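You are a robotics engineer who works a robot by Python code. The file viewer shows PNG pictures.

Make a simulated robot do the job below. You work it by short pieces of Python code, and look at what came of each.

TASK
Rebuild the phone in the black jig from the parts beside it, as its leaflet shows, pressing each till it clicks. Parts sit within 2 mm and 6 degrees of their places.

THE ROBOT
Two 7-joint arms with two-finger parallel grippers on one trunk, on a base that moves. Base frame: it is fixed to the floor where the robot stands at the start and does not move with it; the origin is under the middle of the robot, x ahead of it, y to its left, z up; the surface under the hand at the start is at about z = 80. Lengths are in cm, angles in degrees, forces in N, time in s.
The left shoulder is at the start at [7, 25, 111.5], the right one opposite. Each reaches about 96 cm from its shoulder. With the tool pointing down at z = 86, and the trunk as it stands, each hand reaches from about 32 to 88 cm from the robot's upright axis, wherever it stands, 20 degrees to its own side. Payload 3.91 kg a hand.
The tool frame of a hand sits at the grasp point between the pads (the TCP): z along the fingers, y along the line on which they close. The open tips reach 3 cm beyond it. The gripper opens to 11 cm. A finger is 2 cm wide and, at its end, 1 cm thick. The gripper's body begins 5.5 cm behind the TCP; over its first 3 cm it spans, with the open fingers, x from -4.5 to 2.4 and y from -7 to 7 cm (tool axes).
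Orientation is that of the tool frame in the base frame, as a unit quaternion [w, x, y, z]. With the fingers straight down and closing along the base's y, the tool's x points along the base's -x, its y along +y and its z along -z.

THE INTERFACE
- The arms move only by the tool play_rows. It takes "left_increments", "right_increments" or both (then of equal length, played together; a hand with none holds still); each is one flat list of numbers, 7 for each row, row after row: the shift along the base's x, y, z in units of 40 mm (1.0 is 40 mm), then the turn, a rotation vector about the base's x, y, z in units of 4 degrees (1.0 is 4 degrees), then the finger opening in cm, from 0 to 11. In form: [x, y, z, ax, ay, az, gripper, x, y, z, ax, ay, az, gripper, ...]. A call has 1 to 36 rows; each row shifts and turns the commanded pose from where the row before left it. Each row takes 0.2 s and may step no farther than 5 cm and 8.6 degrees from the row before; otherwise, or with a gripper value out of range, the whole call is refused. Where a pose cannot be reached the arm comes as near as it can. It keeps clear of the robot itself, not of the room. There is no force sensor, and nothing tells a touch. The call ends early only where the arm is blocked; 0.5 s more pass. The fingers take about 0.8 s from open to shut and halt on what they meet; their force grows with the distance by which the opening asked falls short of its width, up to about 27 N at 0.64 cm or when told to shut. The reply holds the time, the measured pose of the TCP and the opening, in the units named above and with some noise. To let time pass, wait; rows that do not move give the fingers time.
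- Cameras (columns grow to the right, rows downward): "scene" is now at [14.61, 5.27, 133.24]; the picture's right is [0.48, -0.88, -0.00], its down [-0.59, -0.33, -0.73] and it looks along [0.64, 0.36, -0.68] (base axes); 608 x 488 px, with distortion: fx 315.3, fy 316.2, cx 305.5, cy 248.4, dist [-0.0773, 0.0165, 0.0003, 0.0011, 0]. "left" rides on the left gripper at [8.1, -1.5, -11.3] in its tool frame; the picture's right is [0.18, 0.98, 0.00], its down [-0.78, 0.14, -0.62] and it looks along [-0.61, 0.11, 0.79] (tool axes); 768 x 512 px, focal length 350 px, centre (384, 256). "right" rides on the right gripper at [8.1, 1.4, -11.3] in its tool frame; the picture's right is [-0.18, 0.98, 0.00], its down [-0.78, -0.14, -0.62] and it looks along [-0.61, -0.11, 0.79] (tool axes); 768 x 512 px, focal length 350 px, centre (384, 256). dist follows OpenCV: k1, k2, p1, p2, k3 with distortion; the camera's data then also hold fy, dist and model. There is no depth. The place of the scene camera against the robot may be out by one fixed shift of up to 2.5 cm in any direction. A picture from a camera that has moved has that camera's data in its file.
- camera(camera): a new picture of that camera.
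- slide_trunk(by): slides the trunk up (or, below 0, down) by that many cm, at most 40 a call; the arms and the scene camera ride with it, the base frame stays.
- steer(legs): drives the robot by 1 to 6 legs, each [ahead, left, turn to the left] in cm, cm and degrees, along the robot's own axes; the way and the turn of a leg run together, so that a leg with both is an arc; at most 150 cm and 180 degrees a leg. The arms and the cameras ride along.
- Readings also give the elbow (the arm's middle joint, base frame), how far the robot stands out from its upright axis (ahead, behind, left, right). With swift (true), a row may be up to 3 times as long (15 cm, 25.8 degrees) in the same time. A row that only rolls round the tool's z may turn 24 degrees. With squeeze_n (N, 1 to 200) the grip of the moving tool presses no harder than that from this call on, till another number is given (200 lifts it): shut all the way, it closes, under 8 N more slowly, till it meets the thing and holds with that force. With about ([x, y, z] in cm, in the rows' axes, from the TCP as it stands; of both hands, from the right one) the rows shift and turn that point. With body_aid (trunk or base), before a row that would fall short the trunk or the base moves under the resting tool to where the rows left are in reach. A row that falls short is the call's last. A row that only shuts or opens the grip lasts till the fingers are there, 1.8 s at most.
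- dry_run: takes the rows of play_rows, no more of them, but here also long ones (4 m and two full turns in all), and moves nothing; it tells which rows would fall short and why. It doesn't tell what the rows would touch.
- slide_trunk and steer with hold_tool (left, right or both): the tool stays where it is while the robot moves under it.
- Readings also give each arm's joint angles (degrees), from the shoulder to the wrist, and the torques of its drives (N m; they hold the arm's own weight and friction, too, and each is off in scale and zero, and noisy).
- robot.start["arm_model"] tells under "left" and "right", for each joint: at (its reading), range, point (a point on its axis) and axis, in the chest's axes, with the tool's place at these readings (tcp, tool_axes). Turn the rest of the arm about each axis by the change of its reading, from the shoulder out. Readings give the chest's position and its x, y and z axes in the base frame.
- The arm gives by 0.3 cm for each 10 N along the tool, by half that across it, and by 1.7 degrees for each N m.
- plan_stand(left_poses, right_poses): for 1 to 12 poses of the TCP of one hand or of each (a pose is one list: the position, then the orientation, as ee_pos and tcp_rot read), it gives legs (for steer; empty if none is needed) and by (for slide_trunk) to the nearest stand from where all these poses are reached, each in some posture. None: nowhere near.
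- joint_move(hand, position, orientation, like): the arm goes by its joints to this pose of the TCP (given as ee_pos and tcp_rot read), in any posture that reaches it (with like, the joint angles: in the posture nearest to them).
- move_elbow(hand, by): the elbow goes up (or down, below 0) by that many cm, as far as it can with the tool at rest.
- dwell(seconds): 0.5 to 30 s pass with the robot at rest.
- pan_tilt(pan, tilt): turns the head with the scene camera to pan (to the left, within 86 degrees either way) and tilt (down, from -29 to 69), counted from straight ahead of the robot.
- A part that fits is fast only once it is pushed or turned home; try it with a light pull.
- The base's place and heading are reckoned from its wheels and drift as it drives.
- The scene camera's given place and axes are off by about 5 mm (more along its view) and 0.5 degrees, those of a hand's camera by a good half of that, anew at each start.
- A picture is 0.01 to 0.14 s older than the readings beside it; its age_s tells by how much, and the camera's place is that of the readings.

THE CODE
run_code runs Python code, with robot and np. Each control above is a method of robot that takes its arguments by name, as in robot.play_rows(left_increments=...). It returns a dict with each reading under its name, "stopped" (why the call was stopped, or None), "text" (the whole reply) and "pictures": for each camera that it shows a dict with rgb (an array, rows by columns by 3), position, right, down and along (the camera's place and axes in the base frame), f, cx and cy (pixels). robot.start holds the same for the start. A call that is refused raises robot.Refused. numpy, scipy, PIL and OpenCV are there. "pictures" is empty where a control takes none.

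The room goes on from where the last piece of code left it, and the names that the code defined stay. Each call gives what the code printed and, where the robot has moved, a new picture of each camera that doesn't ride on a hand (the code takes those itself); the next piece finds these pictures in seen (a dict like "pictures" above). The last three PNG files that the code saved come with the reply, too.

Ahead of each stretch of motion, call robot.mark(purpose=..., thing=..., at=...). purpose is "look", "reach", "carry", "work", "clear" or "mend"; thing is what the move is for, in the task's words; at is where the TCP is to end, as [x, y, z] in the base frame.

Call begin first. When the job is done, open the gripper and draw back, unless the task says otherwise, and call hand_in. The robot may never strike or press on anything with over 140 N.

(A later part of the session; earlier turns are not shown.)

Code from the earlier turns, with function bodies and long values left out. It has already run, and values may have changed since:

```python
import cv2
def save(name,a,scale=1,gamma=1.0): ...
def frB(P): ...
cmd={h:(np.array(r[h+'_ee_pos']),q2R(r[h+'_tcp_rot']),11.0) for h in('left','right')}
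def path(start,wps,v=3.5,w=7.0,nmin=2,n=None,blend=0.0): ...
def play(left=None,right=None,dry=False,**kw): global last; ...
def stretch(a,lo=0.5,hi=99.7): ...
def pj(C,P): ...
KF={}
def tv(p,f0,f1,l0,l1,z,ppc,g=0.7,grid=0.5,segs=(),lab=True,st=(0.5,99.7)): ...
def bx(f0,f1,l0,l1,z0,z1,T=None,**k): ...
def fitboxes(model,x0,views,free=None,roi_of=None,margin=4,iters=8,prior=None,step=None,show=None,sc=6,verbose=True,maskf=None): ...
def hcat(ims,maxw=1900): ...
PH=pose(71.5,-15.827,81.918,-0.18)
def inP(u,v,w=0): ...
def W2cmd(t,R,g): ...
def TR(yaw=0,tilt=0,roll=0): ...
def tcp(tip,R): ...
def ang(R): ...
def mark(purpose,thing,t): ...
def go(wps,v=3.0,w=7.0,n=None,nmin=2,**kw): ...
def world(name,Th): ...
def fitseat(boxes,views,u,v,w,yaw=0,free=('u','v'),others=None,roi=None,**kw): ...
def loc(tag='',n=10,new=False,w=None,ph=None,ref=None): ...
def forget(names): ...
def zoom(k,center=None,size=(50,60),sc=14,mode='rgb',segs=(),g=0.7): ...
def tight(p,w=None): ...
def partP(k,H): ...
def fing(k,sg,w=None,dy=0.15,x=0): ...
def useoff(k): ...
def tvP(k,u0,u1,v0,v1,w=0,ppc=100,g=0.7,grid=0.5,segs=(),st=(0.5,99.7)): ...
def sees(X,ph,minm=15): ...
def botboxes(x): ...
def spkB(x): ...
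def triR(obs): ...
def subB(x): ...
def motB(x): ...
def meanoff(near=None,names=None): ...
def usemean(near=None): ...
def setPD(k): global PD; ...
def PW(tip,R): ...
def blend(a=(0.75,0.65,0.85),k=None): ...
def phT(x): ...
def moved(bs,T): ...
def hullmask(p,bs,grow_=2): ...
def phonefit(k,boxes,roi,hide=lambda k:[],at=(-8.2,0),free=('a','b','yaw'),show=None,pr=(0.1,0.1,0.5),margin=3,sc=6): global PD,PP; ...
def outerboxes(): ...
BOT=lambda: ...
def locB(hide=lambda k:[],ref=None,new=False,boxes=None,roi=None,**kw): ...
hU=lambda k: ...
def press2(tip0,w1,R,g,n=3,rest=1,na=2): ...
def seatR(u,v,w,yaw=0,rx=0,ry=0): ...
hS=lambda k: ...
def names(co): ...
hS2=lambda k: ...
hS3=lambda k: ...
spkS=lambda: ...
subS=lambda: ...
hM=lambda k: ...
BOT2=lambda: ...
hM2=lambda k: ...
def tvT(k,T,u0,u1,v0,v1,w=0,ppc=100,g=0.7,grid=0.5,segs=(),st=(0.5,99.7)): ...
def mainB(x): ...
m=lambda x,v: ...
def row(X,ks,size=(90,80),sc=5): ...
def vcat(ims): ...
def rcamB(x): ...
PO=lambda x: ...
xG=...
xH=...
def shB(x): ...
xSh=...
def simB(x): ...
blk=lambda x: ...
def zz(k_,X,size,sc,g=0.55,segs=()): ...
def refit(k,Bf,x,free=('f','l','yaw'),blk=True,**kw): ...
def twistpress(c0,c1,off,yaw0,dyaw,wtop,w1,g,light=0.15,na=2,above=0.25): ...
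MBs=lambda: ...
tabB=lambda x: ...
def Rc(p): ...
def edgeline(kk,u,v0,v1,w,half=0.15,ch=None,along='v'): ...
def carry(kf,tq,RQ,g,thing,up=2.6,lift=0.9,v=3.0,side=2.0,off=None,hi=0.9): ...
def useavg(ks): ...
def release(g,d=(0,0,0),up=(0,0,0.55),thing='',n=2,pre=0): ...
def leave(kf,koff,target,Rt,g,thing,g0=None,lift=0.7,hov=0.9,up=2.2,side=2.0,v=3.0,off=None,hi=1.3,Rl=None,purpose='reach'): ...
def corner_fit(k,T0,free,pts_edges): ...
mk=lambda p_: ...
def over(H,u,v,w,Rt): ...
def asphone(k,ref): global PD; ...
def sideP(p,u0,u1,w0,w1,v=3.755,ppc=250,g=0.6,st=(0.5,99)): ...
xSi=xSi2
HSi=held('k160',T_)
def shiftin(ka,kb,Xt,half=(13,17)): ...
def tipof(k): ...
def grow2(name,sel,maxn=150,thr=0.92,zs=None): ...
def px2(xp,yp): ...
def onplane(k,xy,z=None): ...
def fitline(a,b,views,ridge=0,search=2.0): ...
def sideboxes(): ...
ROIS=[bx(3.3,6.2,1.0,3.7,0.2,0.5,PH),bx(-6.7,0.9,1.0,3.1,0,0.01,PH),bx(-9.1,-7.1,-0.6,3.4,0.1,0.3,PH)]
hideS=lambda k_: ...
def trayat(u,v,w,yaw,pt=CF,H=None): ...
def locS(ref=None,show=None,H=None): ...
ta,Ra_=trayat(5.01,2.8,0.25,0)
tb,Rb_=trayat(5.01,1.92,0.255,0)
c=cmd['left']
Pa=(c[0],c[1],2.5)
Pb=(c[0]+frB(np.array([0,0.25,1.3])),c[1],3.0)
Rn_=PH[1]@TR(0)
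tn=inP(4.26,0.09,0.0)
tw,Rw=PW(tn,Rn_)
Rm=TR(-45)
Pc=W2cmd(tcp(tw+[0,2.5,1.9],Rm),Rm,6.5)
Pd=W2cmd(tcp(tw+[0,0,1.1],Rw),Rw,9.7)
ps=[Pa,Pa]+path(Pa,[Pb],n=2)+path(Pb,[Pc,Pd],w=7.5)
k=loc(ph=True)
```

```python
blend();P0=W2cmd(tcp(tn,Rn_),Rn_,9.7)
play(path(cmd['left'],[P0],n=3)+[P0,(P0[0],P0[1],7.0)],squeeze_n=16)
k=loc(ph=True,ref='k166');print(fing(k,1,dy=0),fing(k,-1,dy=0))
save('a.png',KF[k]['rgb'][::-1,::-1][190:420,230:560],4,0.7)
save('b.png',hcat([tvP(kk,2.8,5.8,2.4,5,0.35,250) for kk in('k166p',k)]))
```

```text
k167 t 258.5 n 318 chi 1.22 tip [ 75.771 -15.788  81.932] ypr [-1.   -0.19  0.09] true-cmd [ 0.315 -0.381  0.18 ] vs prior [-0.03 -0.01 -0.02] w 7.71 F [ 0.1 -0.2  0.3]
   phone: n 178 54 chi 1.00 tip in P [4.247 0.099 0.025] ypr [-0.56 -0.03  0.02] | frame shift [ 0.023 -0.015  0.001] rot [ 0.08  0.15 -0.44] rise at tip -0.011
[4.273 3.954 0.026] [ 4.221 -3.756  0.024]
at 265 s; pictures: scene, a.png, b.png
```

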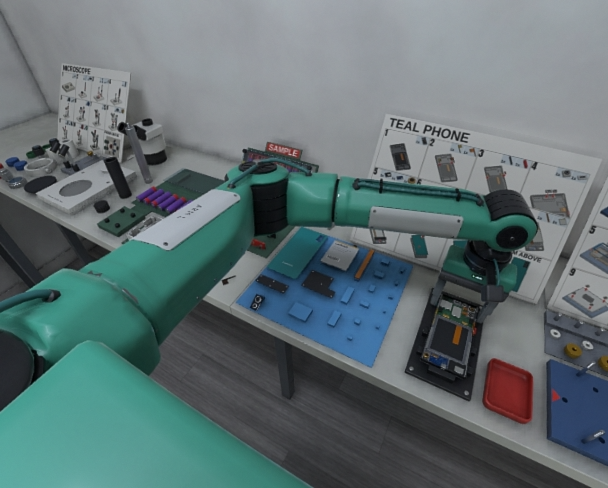

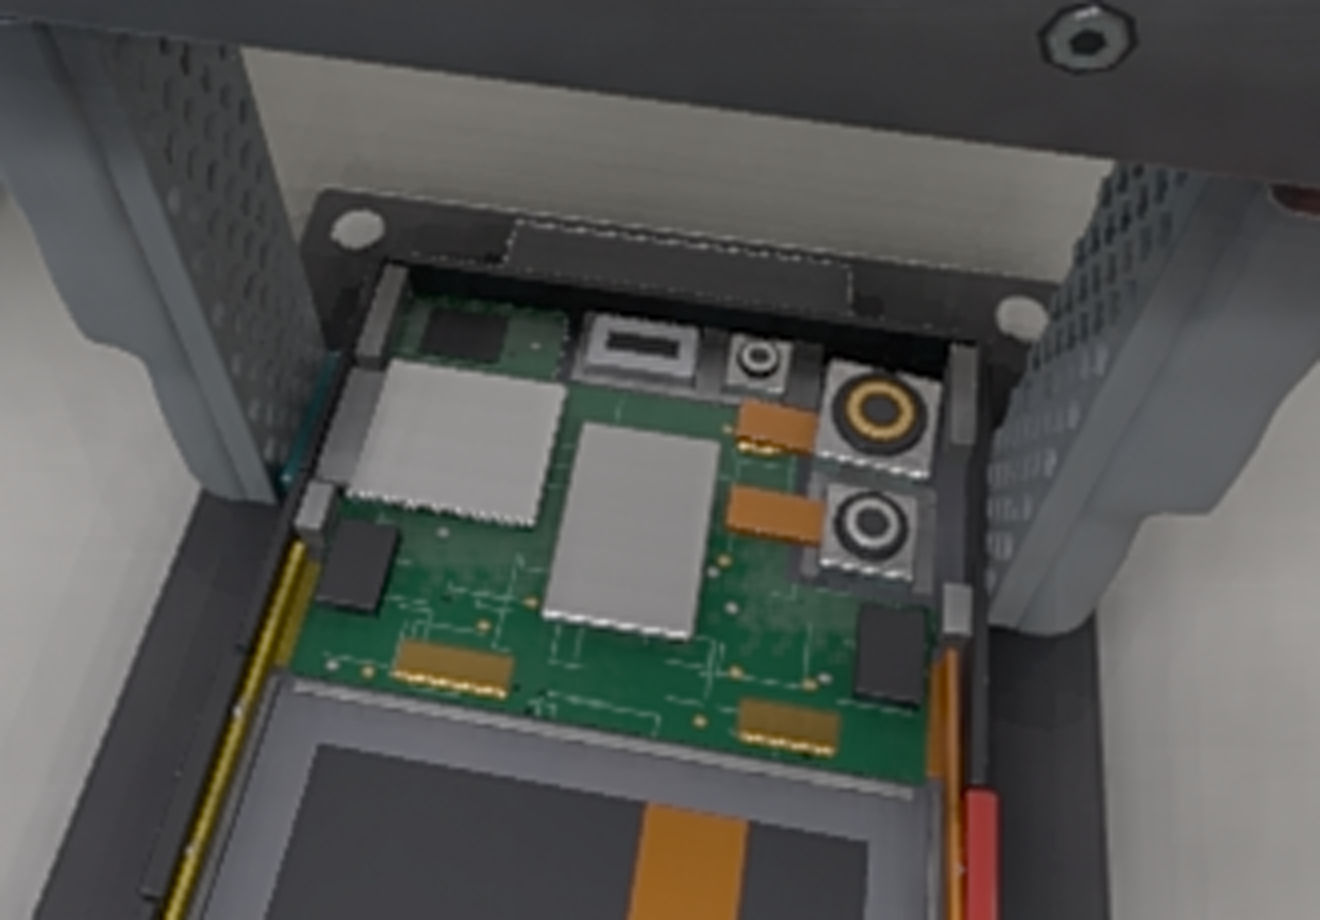

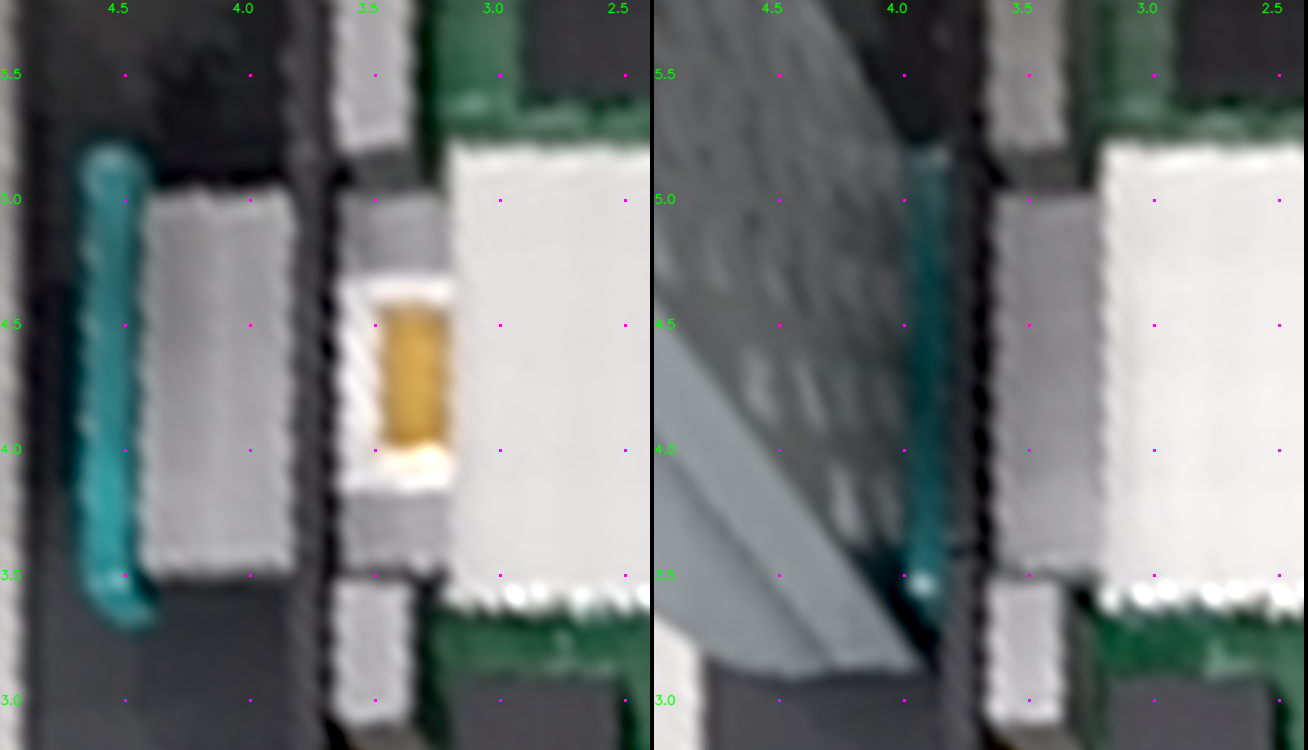

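```python
for nm,X in dict(bat=(80,10.5,81.4),batfar=(84,10.5,81.4),batnear=(76,10.5,81.4),flex=(80,4.5,81.2)).items():
    s_=sorted(sees(np.array(X),False,12),key=lambda a:a[1]);print(nm,s_[:16])
```

```text
bat [('k159', 17.6, [-11.0, -0.0, 13.0]), ('k160', 17.6, [-11.0, -0.0, 13.0]), ('k100', 18.0, [-12.0, -11.0, 7.0]), ('k101', 18.0, [-12.0, -11.0, 7.0]), ('k99', 18.6, [-13.0, -11.0, 8.0]), ('k158', 18.6, [-12.0, -0.0, 15.0]), ('k91', 19.7, [-9.0, -11.0, 14.0]), ('k92', 19.7, [-9.0, -11.0, 14.0]), ('k90', 20.1, [-9.0, -11.0, 14.0]), ('k40', 21.2, [-5.0, -15.0, 14.0]), ('k41', 21.2, [-5.0, -15.0, 14.0]), ('k53', 22.8, [-12.0, -15.0, 12.0]), ('k52', 23.1, [-12.0, -15.0, 13.0]), ('M1', 26.9, [-13.0, -16.0, 17.0]), ('k39', 28.2, [-8.0, -21.0, 17.0]), ('k12', 32.3, [-17.0, -22.0, 16.0])]
batfar [('k100', 20.9, [-16.0, -11.0, 7.0]), ('k101', 20.9, [-16.0, -11.0, 7.0]), ('k99', 21.5, [-17.0, -11.0, 8.0]), ('k41', 22.5, [-9.0, -15.0, 14.0]), ('k40', 22.6, [-9.0, -15.0, 14.0]), ('k53', 25.1, [-16.0, -15.0, 12.0]), ('k52', 25.4, [-16.0, -15.0, 13.0]), ('k39', 29.6, [-12.0, -21.0, 17.0]), ('k74', 34.3, [-15.0, -27.0, 15.0]), ('k76', 34.4, [-15.0, -27.0, 15.0]), ('k73', 34.5, [-15.0, -27.0, 15.0]), ('k75', 34.6, [-15.0, -27.0, 15.0]), ('k77', 34.8, [-16.0, -26.0, 16.0]), ('k51', 34.9, [-18.0, -25.0, 17.0]), ('k89', 34.9, [-14.0, -27.0, 17.0]), ('k167', 34.9, [-16.0, -27.0, 15.0])]
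batnear [('k159', 15.4, [-7.0, -0.0, 13.0]), ('k160', 15.4, [-7.0, -0.0, 13.0]), ('k100', 15.5, [-8.0, -11.0, 7.0]), ('k101', 15.5, [-8.0, -11.0, 7.0]), ('k99', 16.1, [-9.0, -11.0, 8.0]), ('k158', 16.4, [-8.0, -0.0, 15.0]), ('k91', 18.2, [-5.0, -11.0, 14.0]), ('k92', 18.2, [-5.0, -11.0, 14.0]), ('k90', 18.7, [-5.0, -11.0, 14.0]), ('k53', 21.0, [-8.0, -15.0, 12.0]), ('k52', 21.3, [-8.0, -15.0, 13.0]), ('k69', 23.3, [-8.0, -18.0, 13.0]), ('k68', 23.7, [-8.0, -18.0, 14.0]), ('M1', 25.3, [-9.0, -16.0, 17.0]), ('k17', 29.0, [-25.0, -9.0, 11.0]), ('k12', 30.4, [-13.0, -22.0, 16.0])]
flex [('k100', 15.1, [-12.0, -5.0, 7.0]), ('k101', 15.1, [-12.0, -5.0, 7.0]), ('k99', 15.8, [-13.0, -5.0, 8.0]), ('k152', 16.2, [-7.0, 4.0, 14.0]), ('k153', 16.2, [-7.0, 4.0, 14.0]), ('k151', 16.9, [-7.0, 4.0, 15.0]), ('k41', 17.6, [-5.0, -9.0, 14.0]), ('k40', 17.7, [-5.0, -9.0, 14.0]), ('k159', 18.7, [-11.0, 6.0, 14.0]), ('k160', 18.7, [-11.0, 6.0, 14.0]), ('k53', 19.5, [-12.0, -9.0, 12.0]), ('k158', 19.6, [-12.0, 6.0, 15.0]), ('k52', 19.8, [-12.0, -9.0, 13.0]), ('k131', 21.7, [-16.0, 3.0, 14.0]), ('k132', 21.7, [-16.0, 3.0, 14.0]), ('k130', 22.4, [-16.0, 3.0, 15.0])]
at 265 s; pictures: none, as the robot has not moved
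```

```python
def region(k,pts,sc=3,pad=12,g=0.8,segs=()):
    uv=pj(KF[k]['C'],np.array(pts,float));lo=np.maximum(uv.min(0)-pad,0).astype(int);hi=np.minimum(uv.max(0)+pad,[768,512]).astype(int)
    a=KF[k]['rgb'][lo[1]:hi[1],lo[0]:hi[0]];a=stretch(a,0.5,99.7);a=cv2.resize((255*(np.clip(a,0,255)/255)**g).astype(np.float32),None,fx=sc,fy=sc,interpolation=cv2.INTER_CUBIC).clip(0,255).astype(np.uint8)
    for sg in segs:
        q=(pj(KF[k]['C'],np.array(sg[:2]))-lo+.5)*sc-.5;cv2.line(a,tuple((q[0]*16).astype(int).tolist()),tuple((q[1]*16).astype(int).tolist()),sg[2],1,cv2.LINE_AA,4)
    return a[::-1,::-1]
box=[(f_,l_,z_) for f_ in(74.3,85.5) for l_ in(3.5,14) for z_ in(80.4,81.6)]
save('a.png',vcat([hcat([region('k100',box,3.3),region('k40',box,3.3)]),hcat([region('k159',box,3),region('k91',box,3)])]))
save('b.png',hcat([tv('k40',74,86,3,14.5,81.5,75,grid=1),tv('k100',74,86,3,14.5,81.5,75,grid=1)]))
```

```text
at 265 s; pictures: a.png, b.png
```

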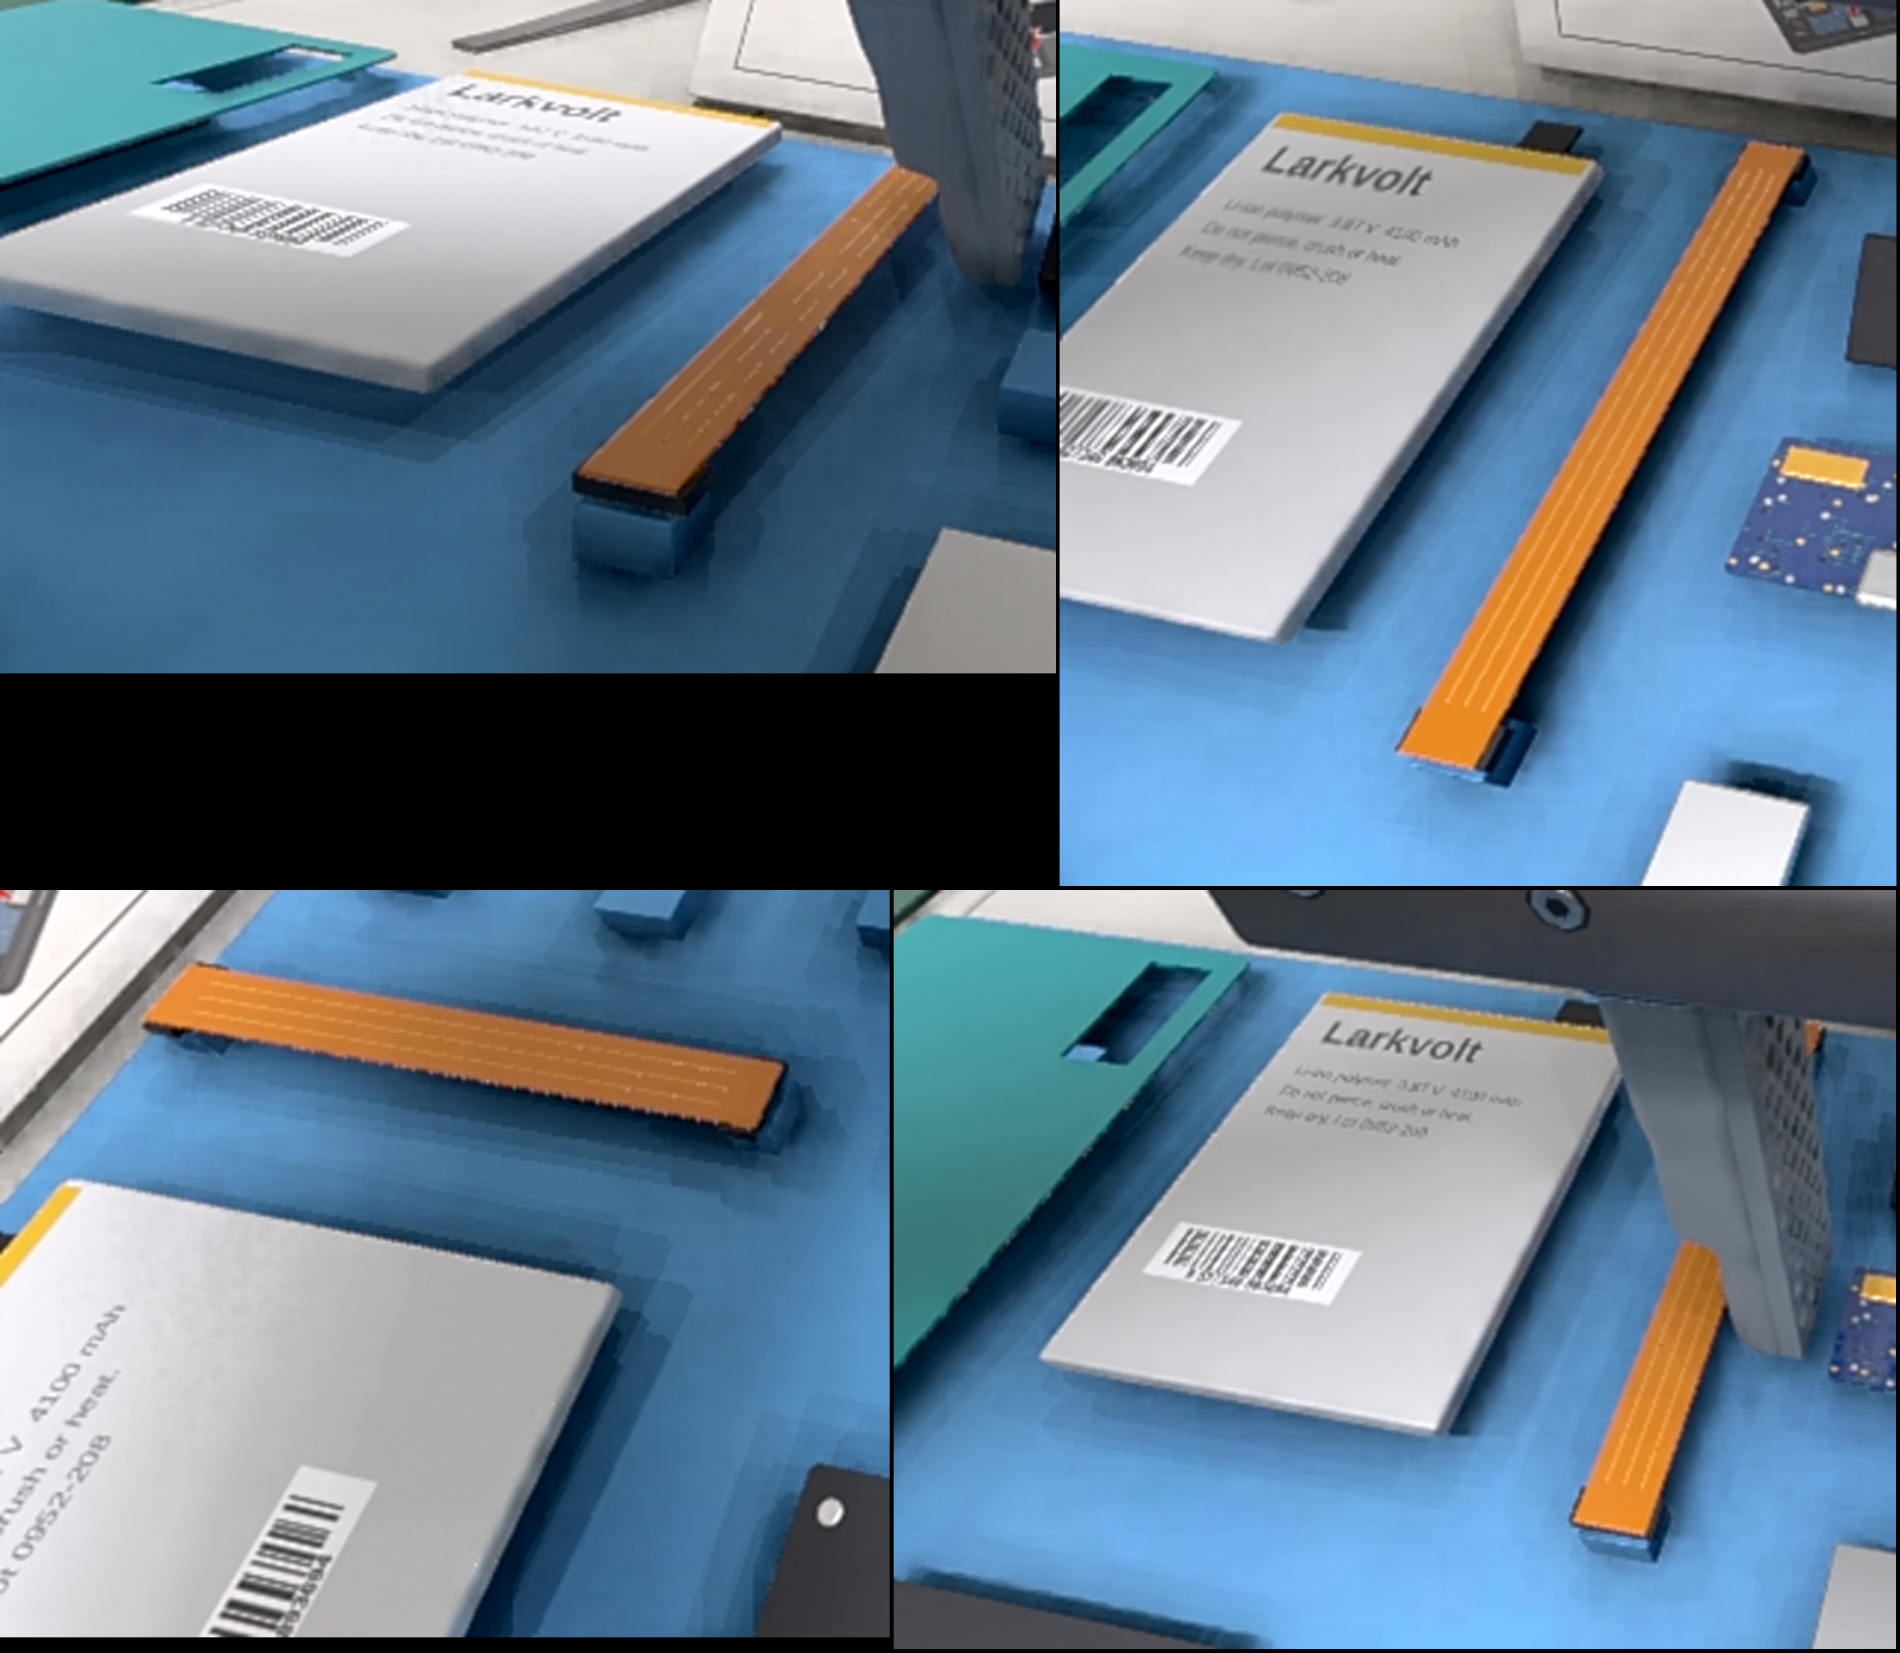

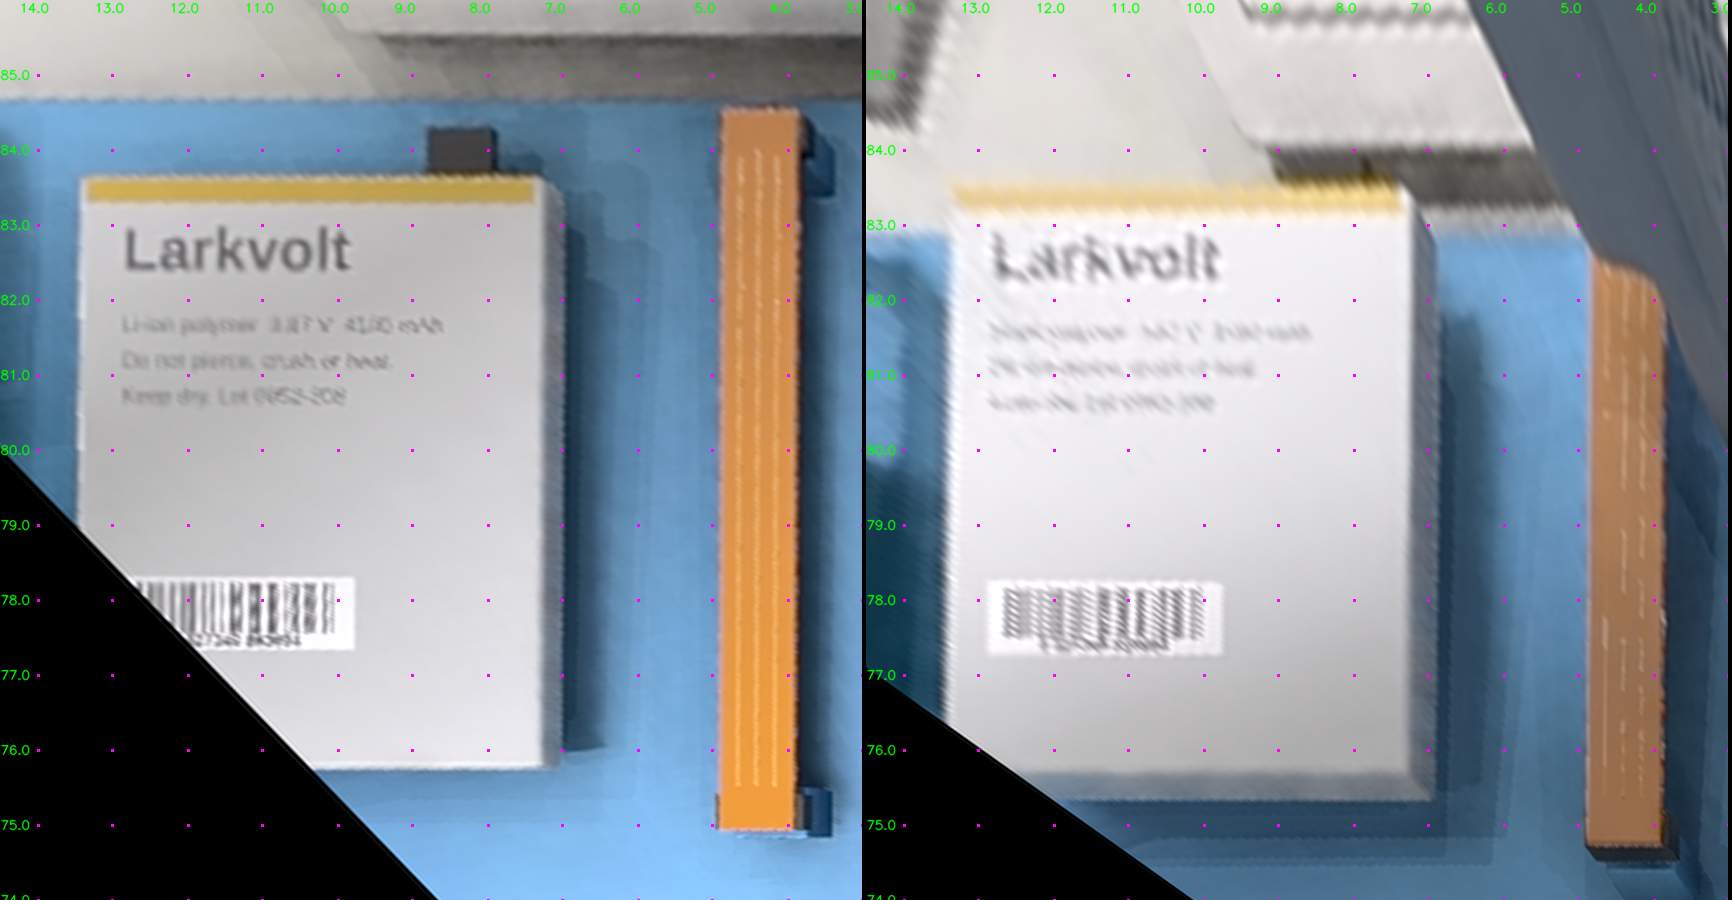

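```python
def batB(x):
    def f(T):
        L=x['L']/2;W=x['W']/2;H=x['H']
        return [bx(-L,L,-W,W,0,H,T,g=0),bx(x['y0'],x['y1'],-x['yw'],x['yw'],H-0.01,H+0.003,T,g=1),bx(x['b0'],x['b1'],x['bv0'],x['bv1'],H-0.01,H+0.003,T,g=2),bx(L,x['t1'],x['tv0'],x['tv1'],x['tz']-0.1,x['tz'],T,g=3)]
    return f
x0=dict(f=79.75,l=10.36,z=81.09,yaw=-0.15,L=7.92,W=6.2,H=0.38,y0=3.58,y1=3.9,yw=2.98,b0=-2.37,b1=-1.42,bv0=-0.55,bv1=2.55,t1=4.7,tv0=-2.35,tv1=-1.4,tz=0.3)
xBa=fitboxes(lambda x,v:batB(x)(PO(x)),x0,['k100','k40','k91','k159','k151','k53'],free=[a for a in x0 if a!='z'],iters=10,show='a.png',sc=2,margin=3,maskf=tight)
def lfB(x):
    def f(T):
        L=x['L']/2;W=x['W']/2;H=x['H']
        return [bx(-L,L,-W,W,H-x['th'],H,T,g=0),bx(-L-x['e'],-L+x['cl'],-x['cw']/2,x['cw']/2,x['c0'],H-x['th'],T,g=1),bx(L-x['cl'],L+x['e'],-x['cw']/2,x['cw']/2,x['c1'],H-x['th'],T,g=2)]
    return f
x0=dict(f=79.83,l=4.52,z=81.09,yaw=-0.2,rx=0,ry=0,L=9.7,W=1.0,H=0.2,th=0.03,e=0.0,cl=0.5,cw=1.2,c0=0,c1=0,nf=75.3,nL=0.65,ff=84.1,pl=0,pW=1.0)
lblk=lambda x:[bx(x[a]-x['nL']/2,x[a]+x['nL']/2,x['l']+x['pl']-x['pW']/2,x['l']+x['pl']+x['pW']/2,80.39,81.09,g=8+i) for i,a in enumerate(('nf','ff'))]
xLf=fitboxes(lambda x,v:lfB(x)(PO(x))+lblk(x),x0,['k100','k40','k159','k151','k53'],free=[a for a in x0 if a not in('z','rx')],iters=14,show='b.png',sc=3,margin=3,maskf=tight)
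```

```text
rms {'k100': 14.4, 'k40': 10.9, 'k91': 10.4, 'k159': 9.4, 'k151': 11.7, 'k53': 9.5} f=79.744(0.001) l=10.445(0.001) yaw=-0.300(0.007) L=7.921(0.001) W=6.207(0.001) H=0.343(0.001) y0=3.605(0.001) y1=3.912(0.001) yw=2.955(0.004) b0=-2.420(0.001) b1=-1.394(0.001) bv0=-0.625(0.002) bv1=2.556(0.005) t1=4.703(0.006) tv0=-2.382(0.005) tv1=-1.414(0.005) tz=0.194(0.006)
rms {'k100': 5.8, 'k40': 7.4, 'k159': 7.9, 'k151': 8.5, 'k53': 9.0} f=79.837(0.002) l=4.510(0.001) yaw=-0.129(0.012) ry=0.190(0.018) L=9.801(0.004) W=1.002(0.001) H=0.224(0.001) th=0.294(0.003) e=-0.046(0.008) cl=0.630(0.018) cw=1.211(0.009) c0=-0.070(0.006) c1=0.063(0.023) nf=75.305(0.002) nL=0.845(0.003) ff=84.141(0.008) pl=-0.014(0.003) pW=0.928(0.005)
at 265 s; pictures: a.png, b.png
```

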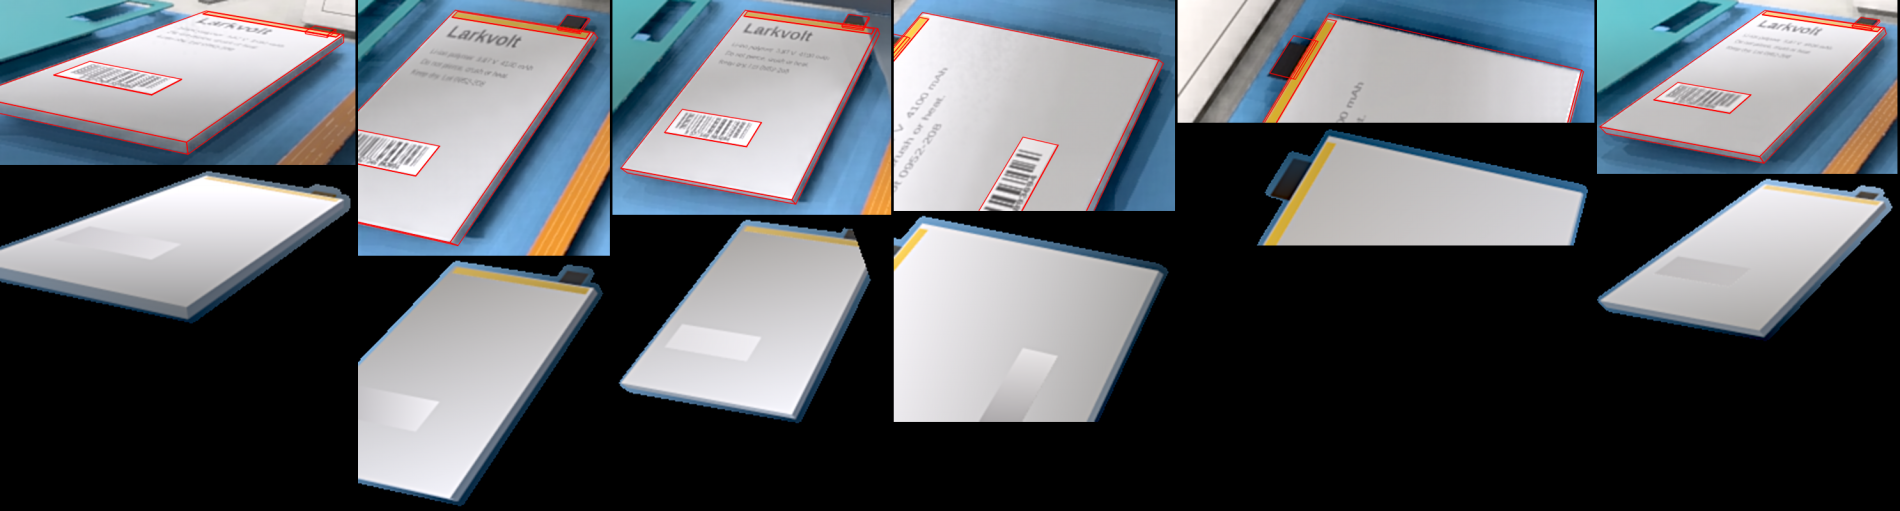

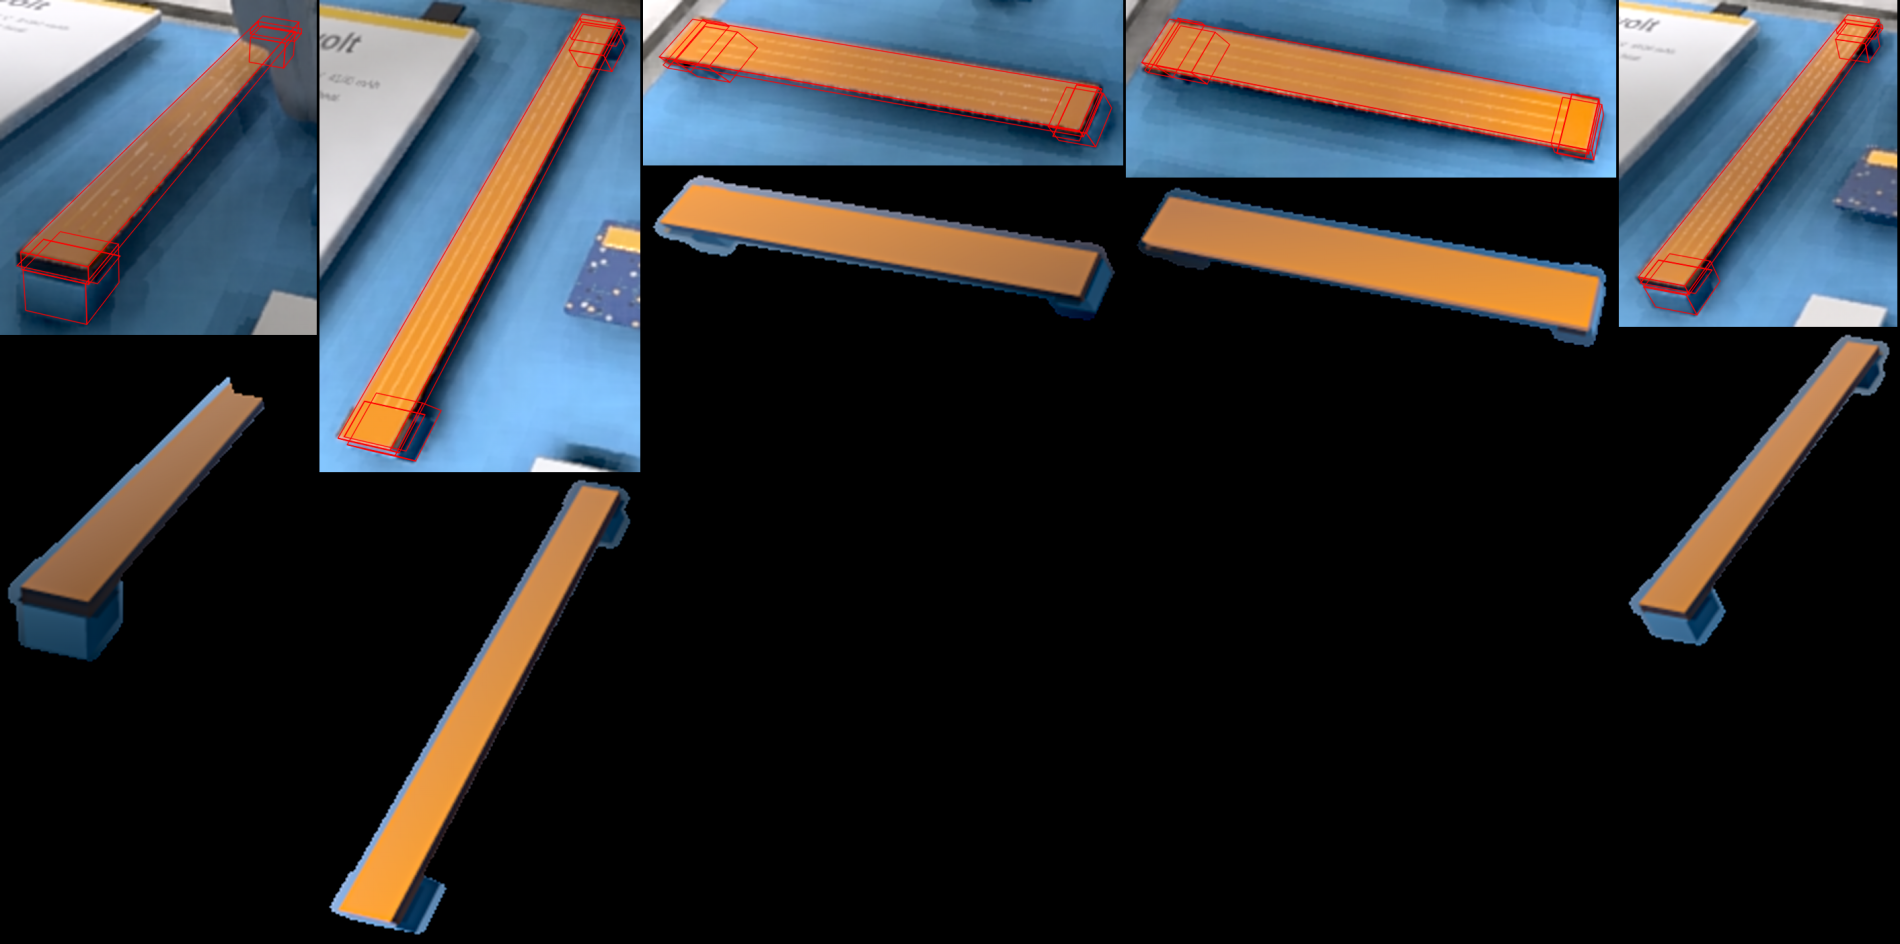

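```python
release(8.4,up=(-0.3,0.3,1.5),thing='SIM tray',n=3)
k=loc(ph=True,new=True)
save('b.png',hcat([tvP(kk,2.8,5.8,2.4,5,0.39,250) for kk in('k167p',k)]))
save('a.png',KF[k]['rgb'][::-1,::-1][190:480,230:560],4,0.7)
```

```text
k168 t 267.5 n 414 chi 1.11 tip [ 75.441 -15.496  83.481] ypr [-0.98 -0.25  0.16] true-cmd [ 0.288 -0.392  0.229] vs prior [-0.02 -0.02 -0.02] w 8.42 F 
   phone: n 192 53 chi 0.89 tip in P [3.91  0.389 1.575] ypr [-0.55 -0.1   0.13] | frame shift [ 0.023 -0.015 -0.003] rot [ 0.04  0.15 -0.43] rise at tip -0.013
   new landmarks 56 ['k67', 'k51', 'k109', 'k66'] 3004
   new landmarks 20 ['k67p', 'k51p', 'k66p', 'k42p'] 3024
at 268 s; pictures: scene, b.png, a.png
```

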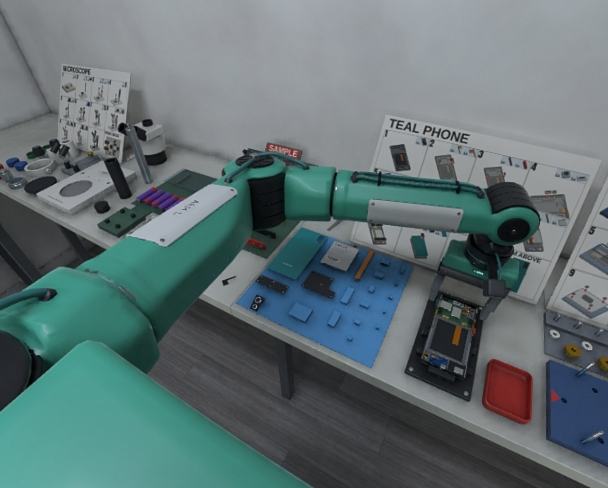

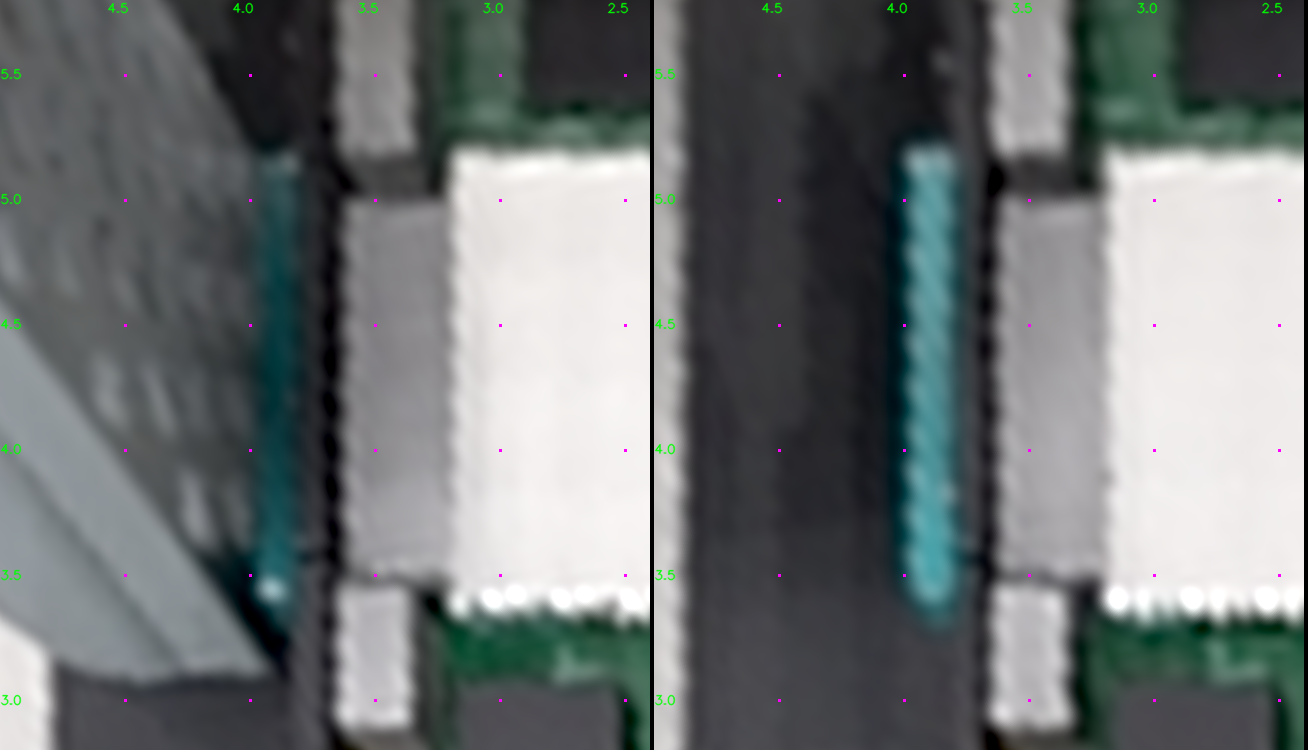

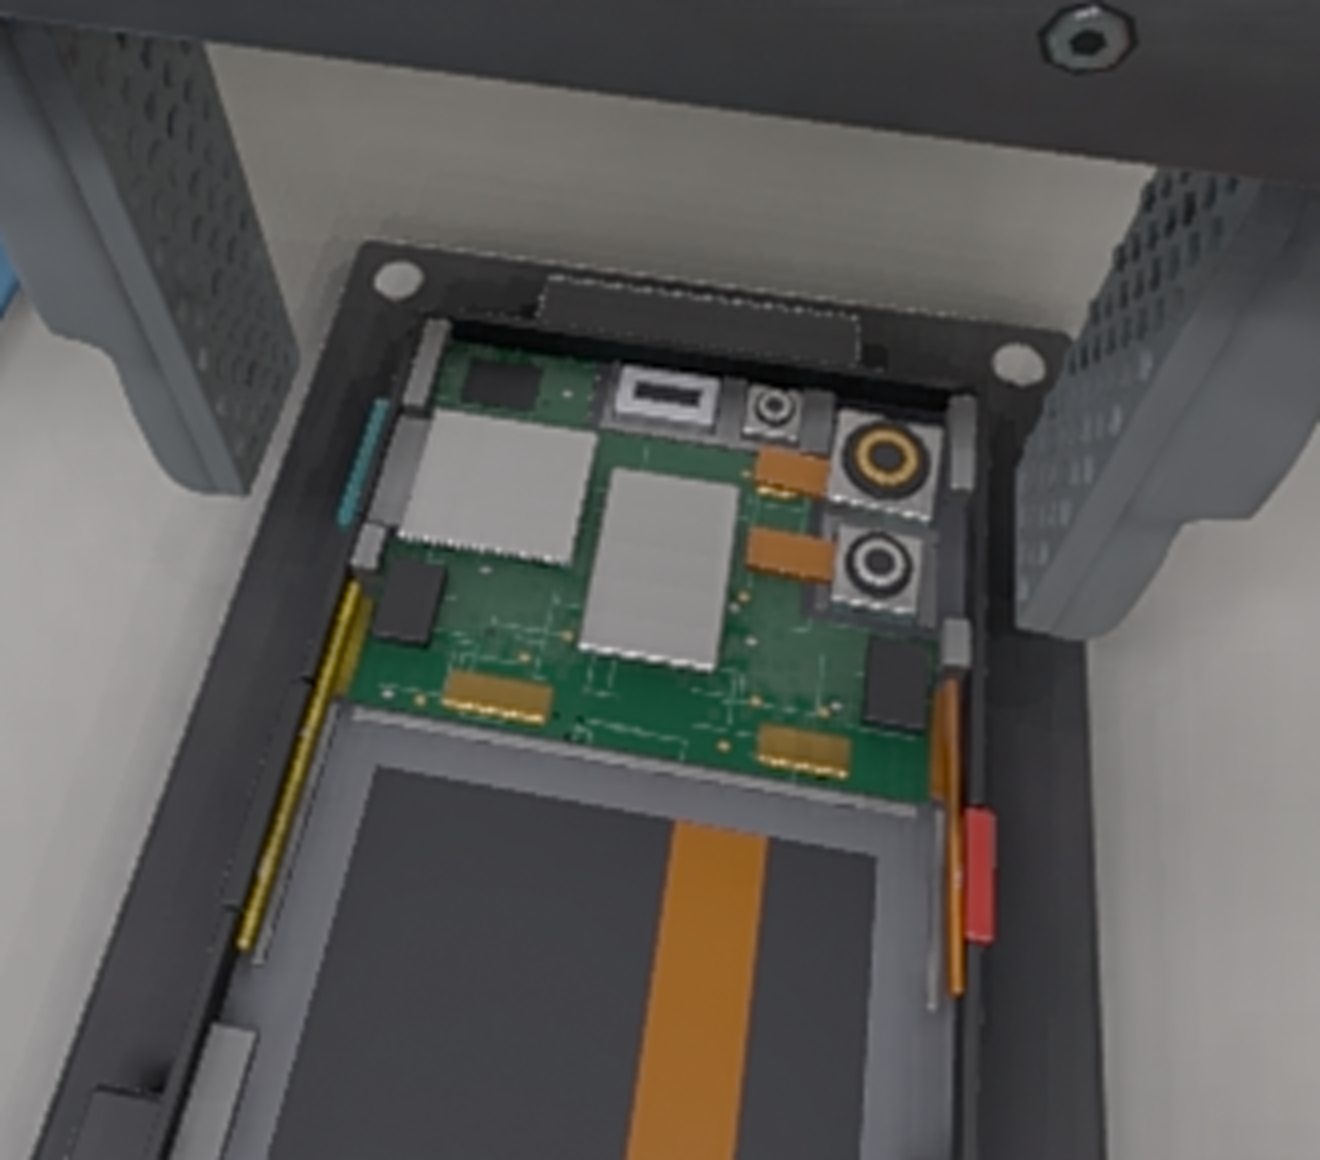

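```python
setPD('k168');TB=PO(xBa);Rg=TR(xBa['yaw']);gB=TB[0]+[0,0,0.17]
mark('reach','battery',tcp(gB,Rg))
usemean(gB)
go([(np.array([76.5,-10,84.0]),Rg,8.0),(gB+[-0.4,-2.2,2.0],Rg,7.2),(gB+[0,0,0.9],Rg,7.1)],v=3.2)
k=loc(ph=False,new=True);p=KF[k]
y=refit(k,batB,xBa,blk=False,show='b.png',sc=4);T_=PO(y);print('tip in part',(T_[1].T@(p['tip']-T_[0])).round(3),ang(T_[1].T@p['R']).round(2))
save('a.png',KF[k]['rgb'][::-1,::-1],2,0.8)
```

```text
k169 t 270.0 n 66 chi 0.82 tip [79.747 10.544 82.005] ypr [-0.19  0.22  0.04] true-cmd [ 0.219 -0.399  0.051] vs prior [ 0.   -0.19  0.04] w 7.05 F 
   new landmarks 37 ['k160', 'k91', 'k130', 'k161'] 3061
rms {'k169': 13.2} f=79.741(0.001) l=10.458(0.001) yaw=-0.092(0.021)
tip in part [0.006 0.086 0.915] [-0.1   0.22  0.04]
at 270 s; pictures: scene, b.png, a.png
```

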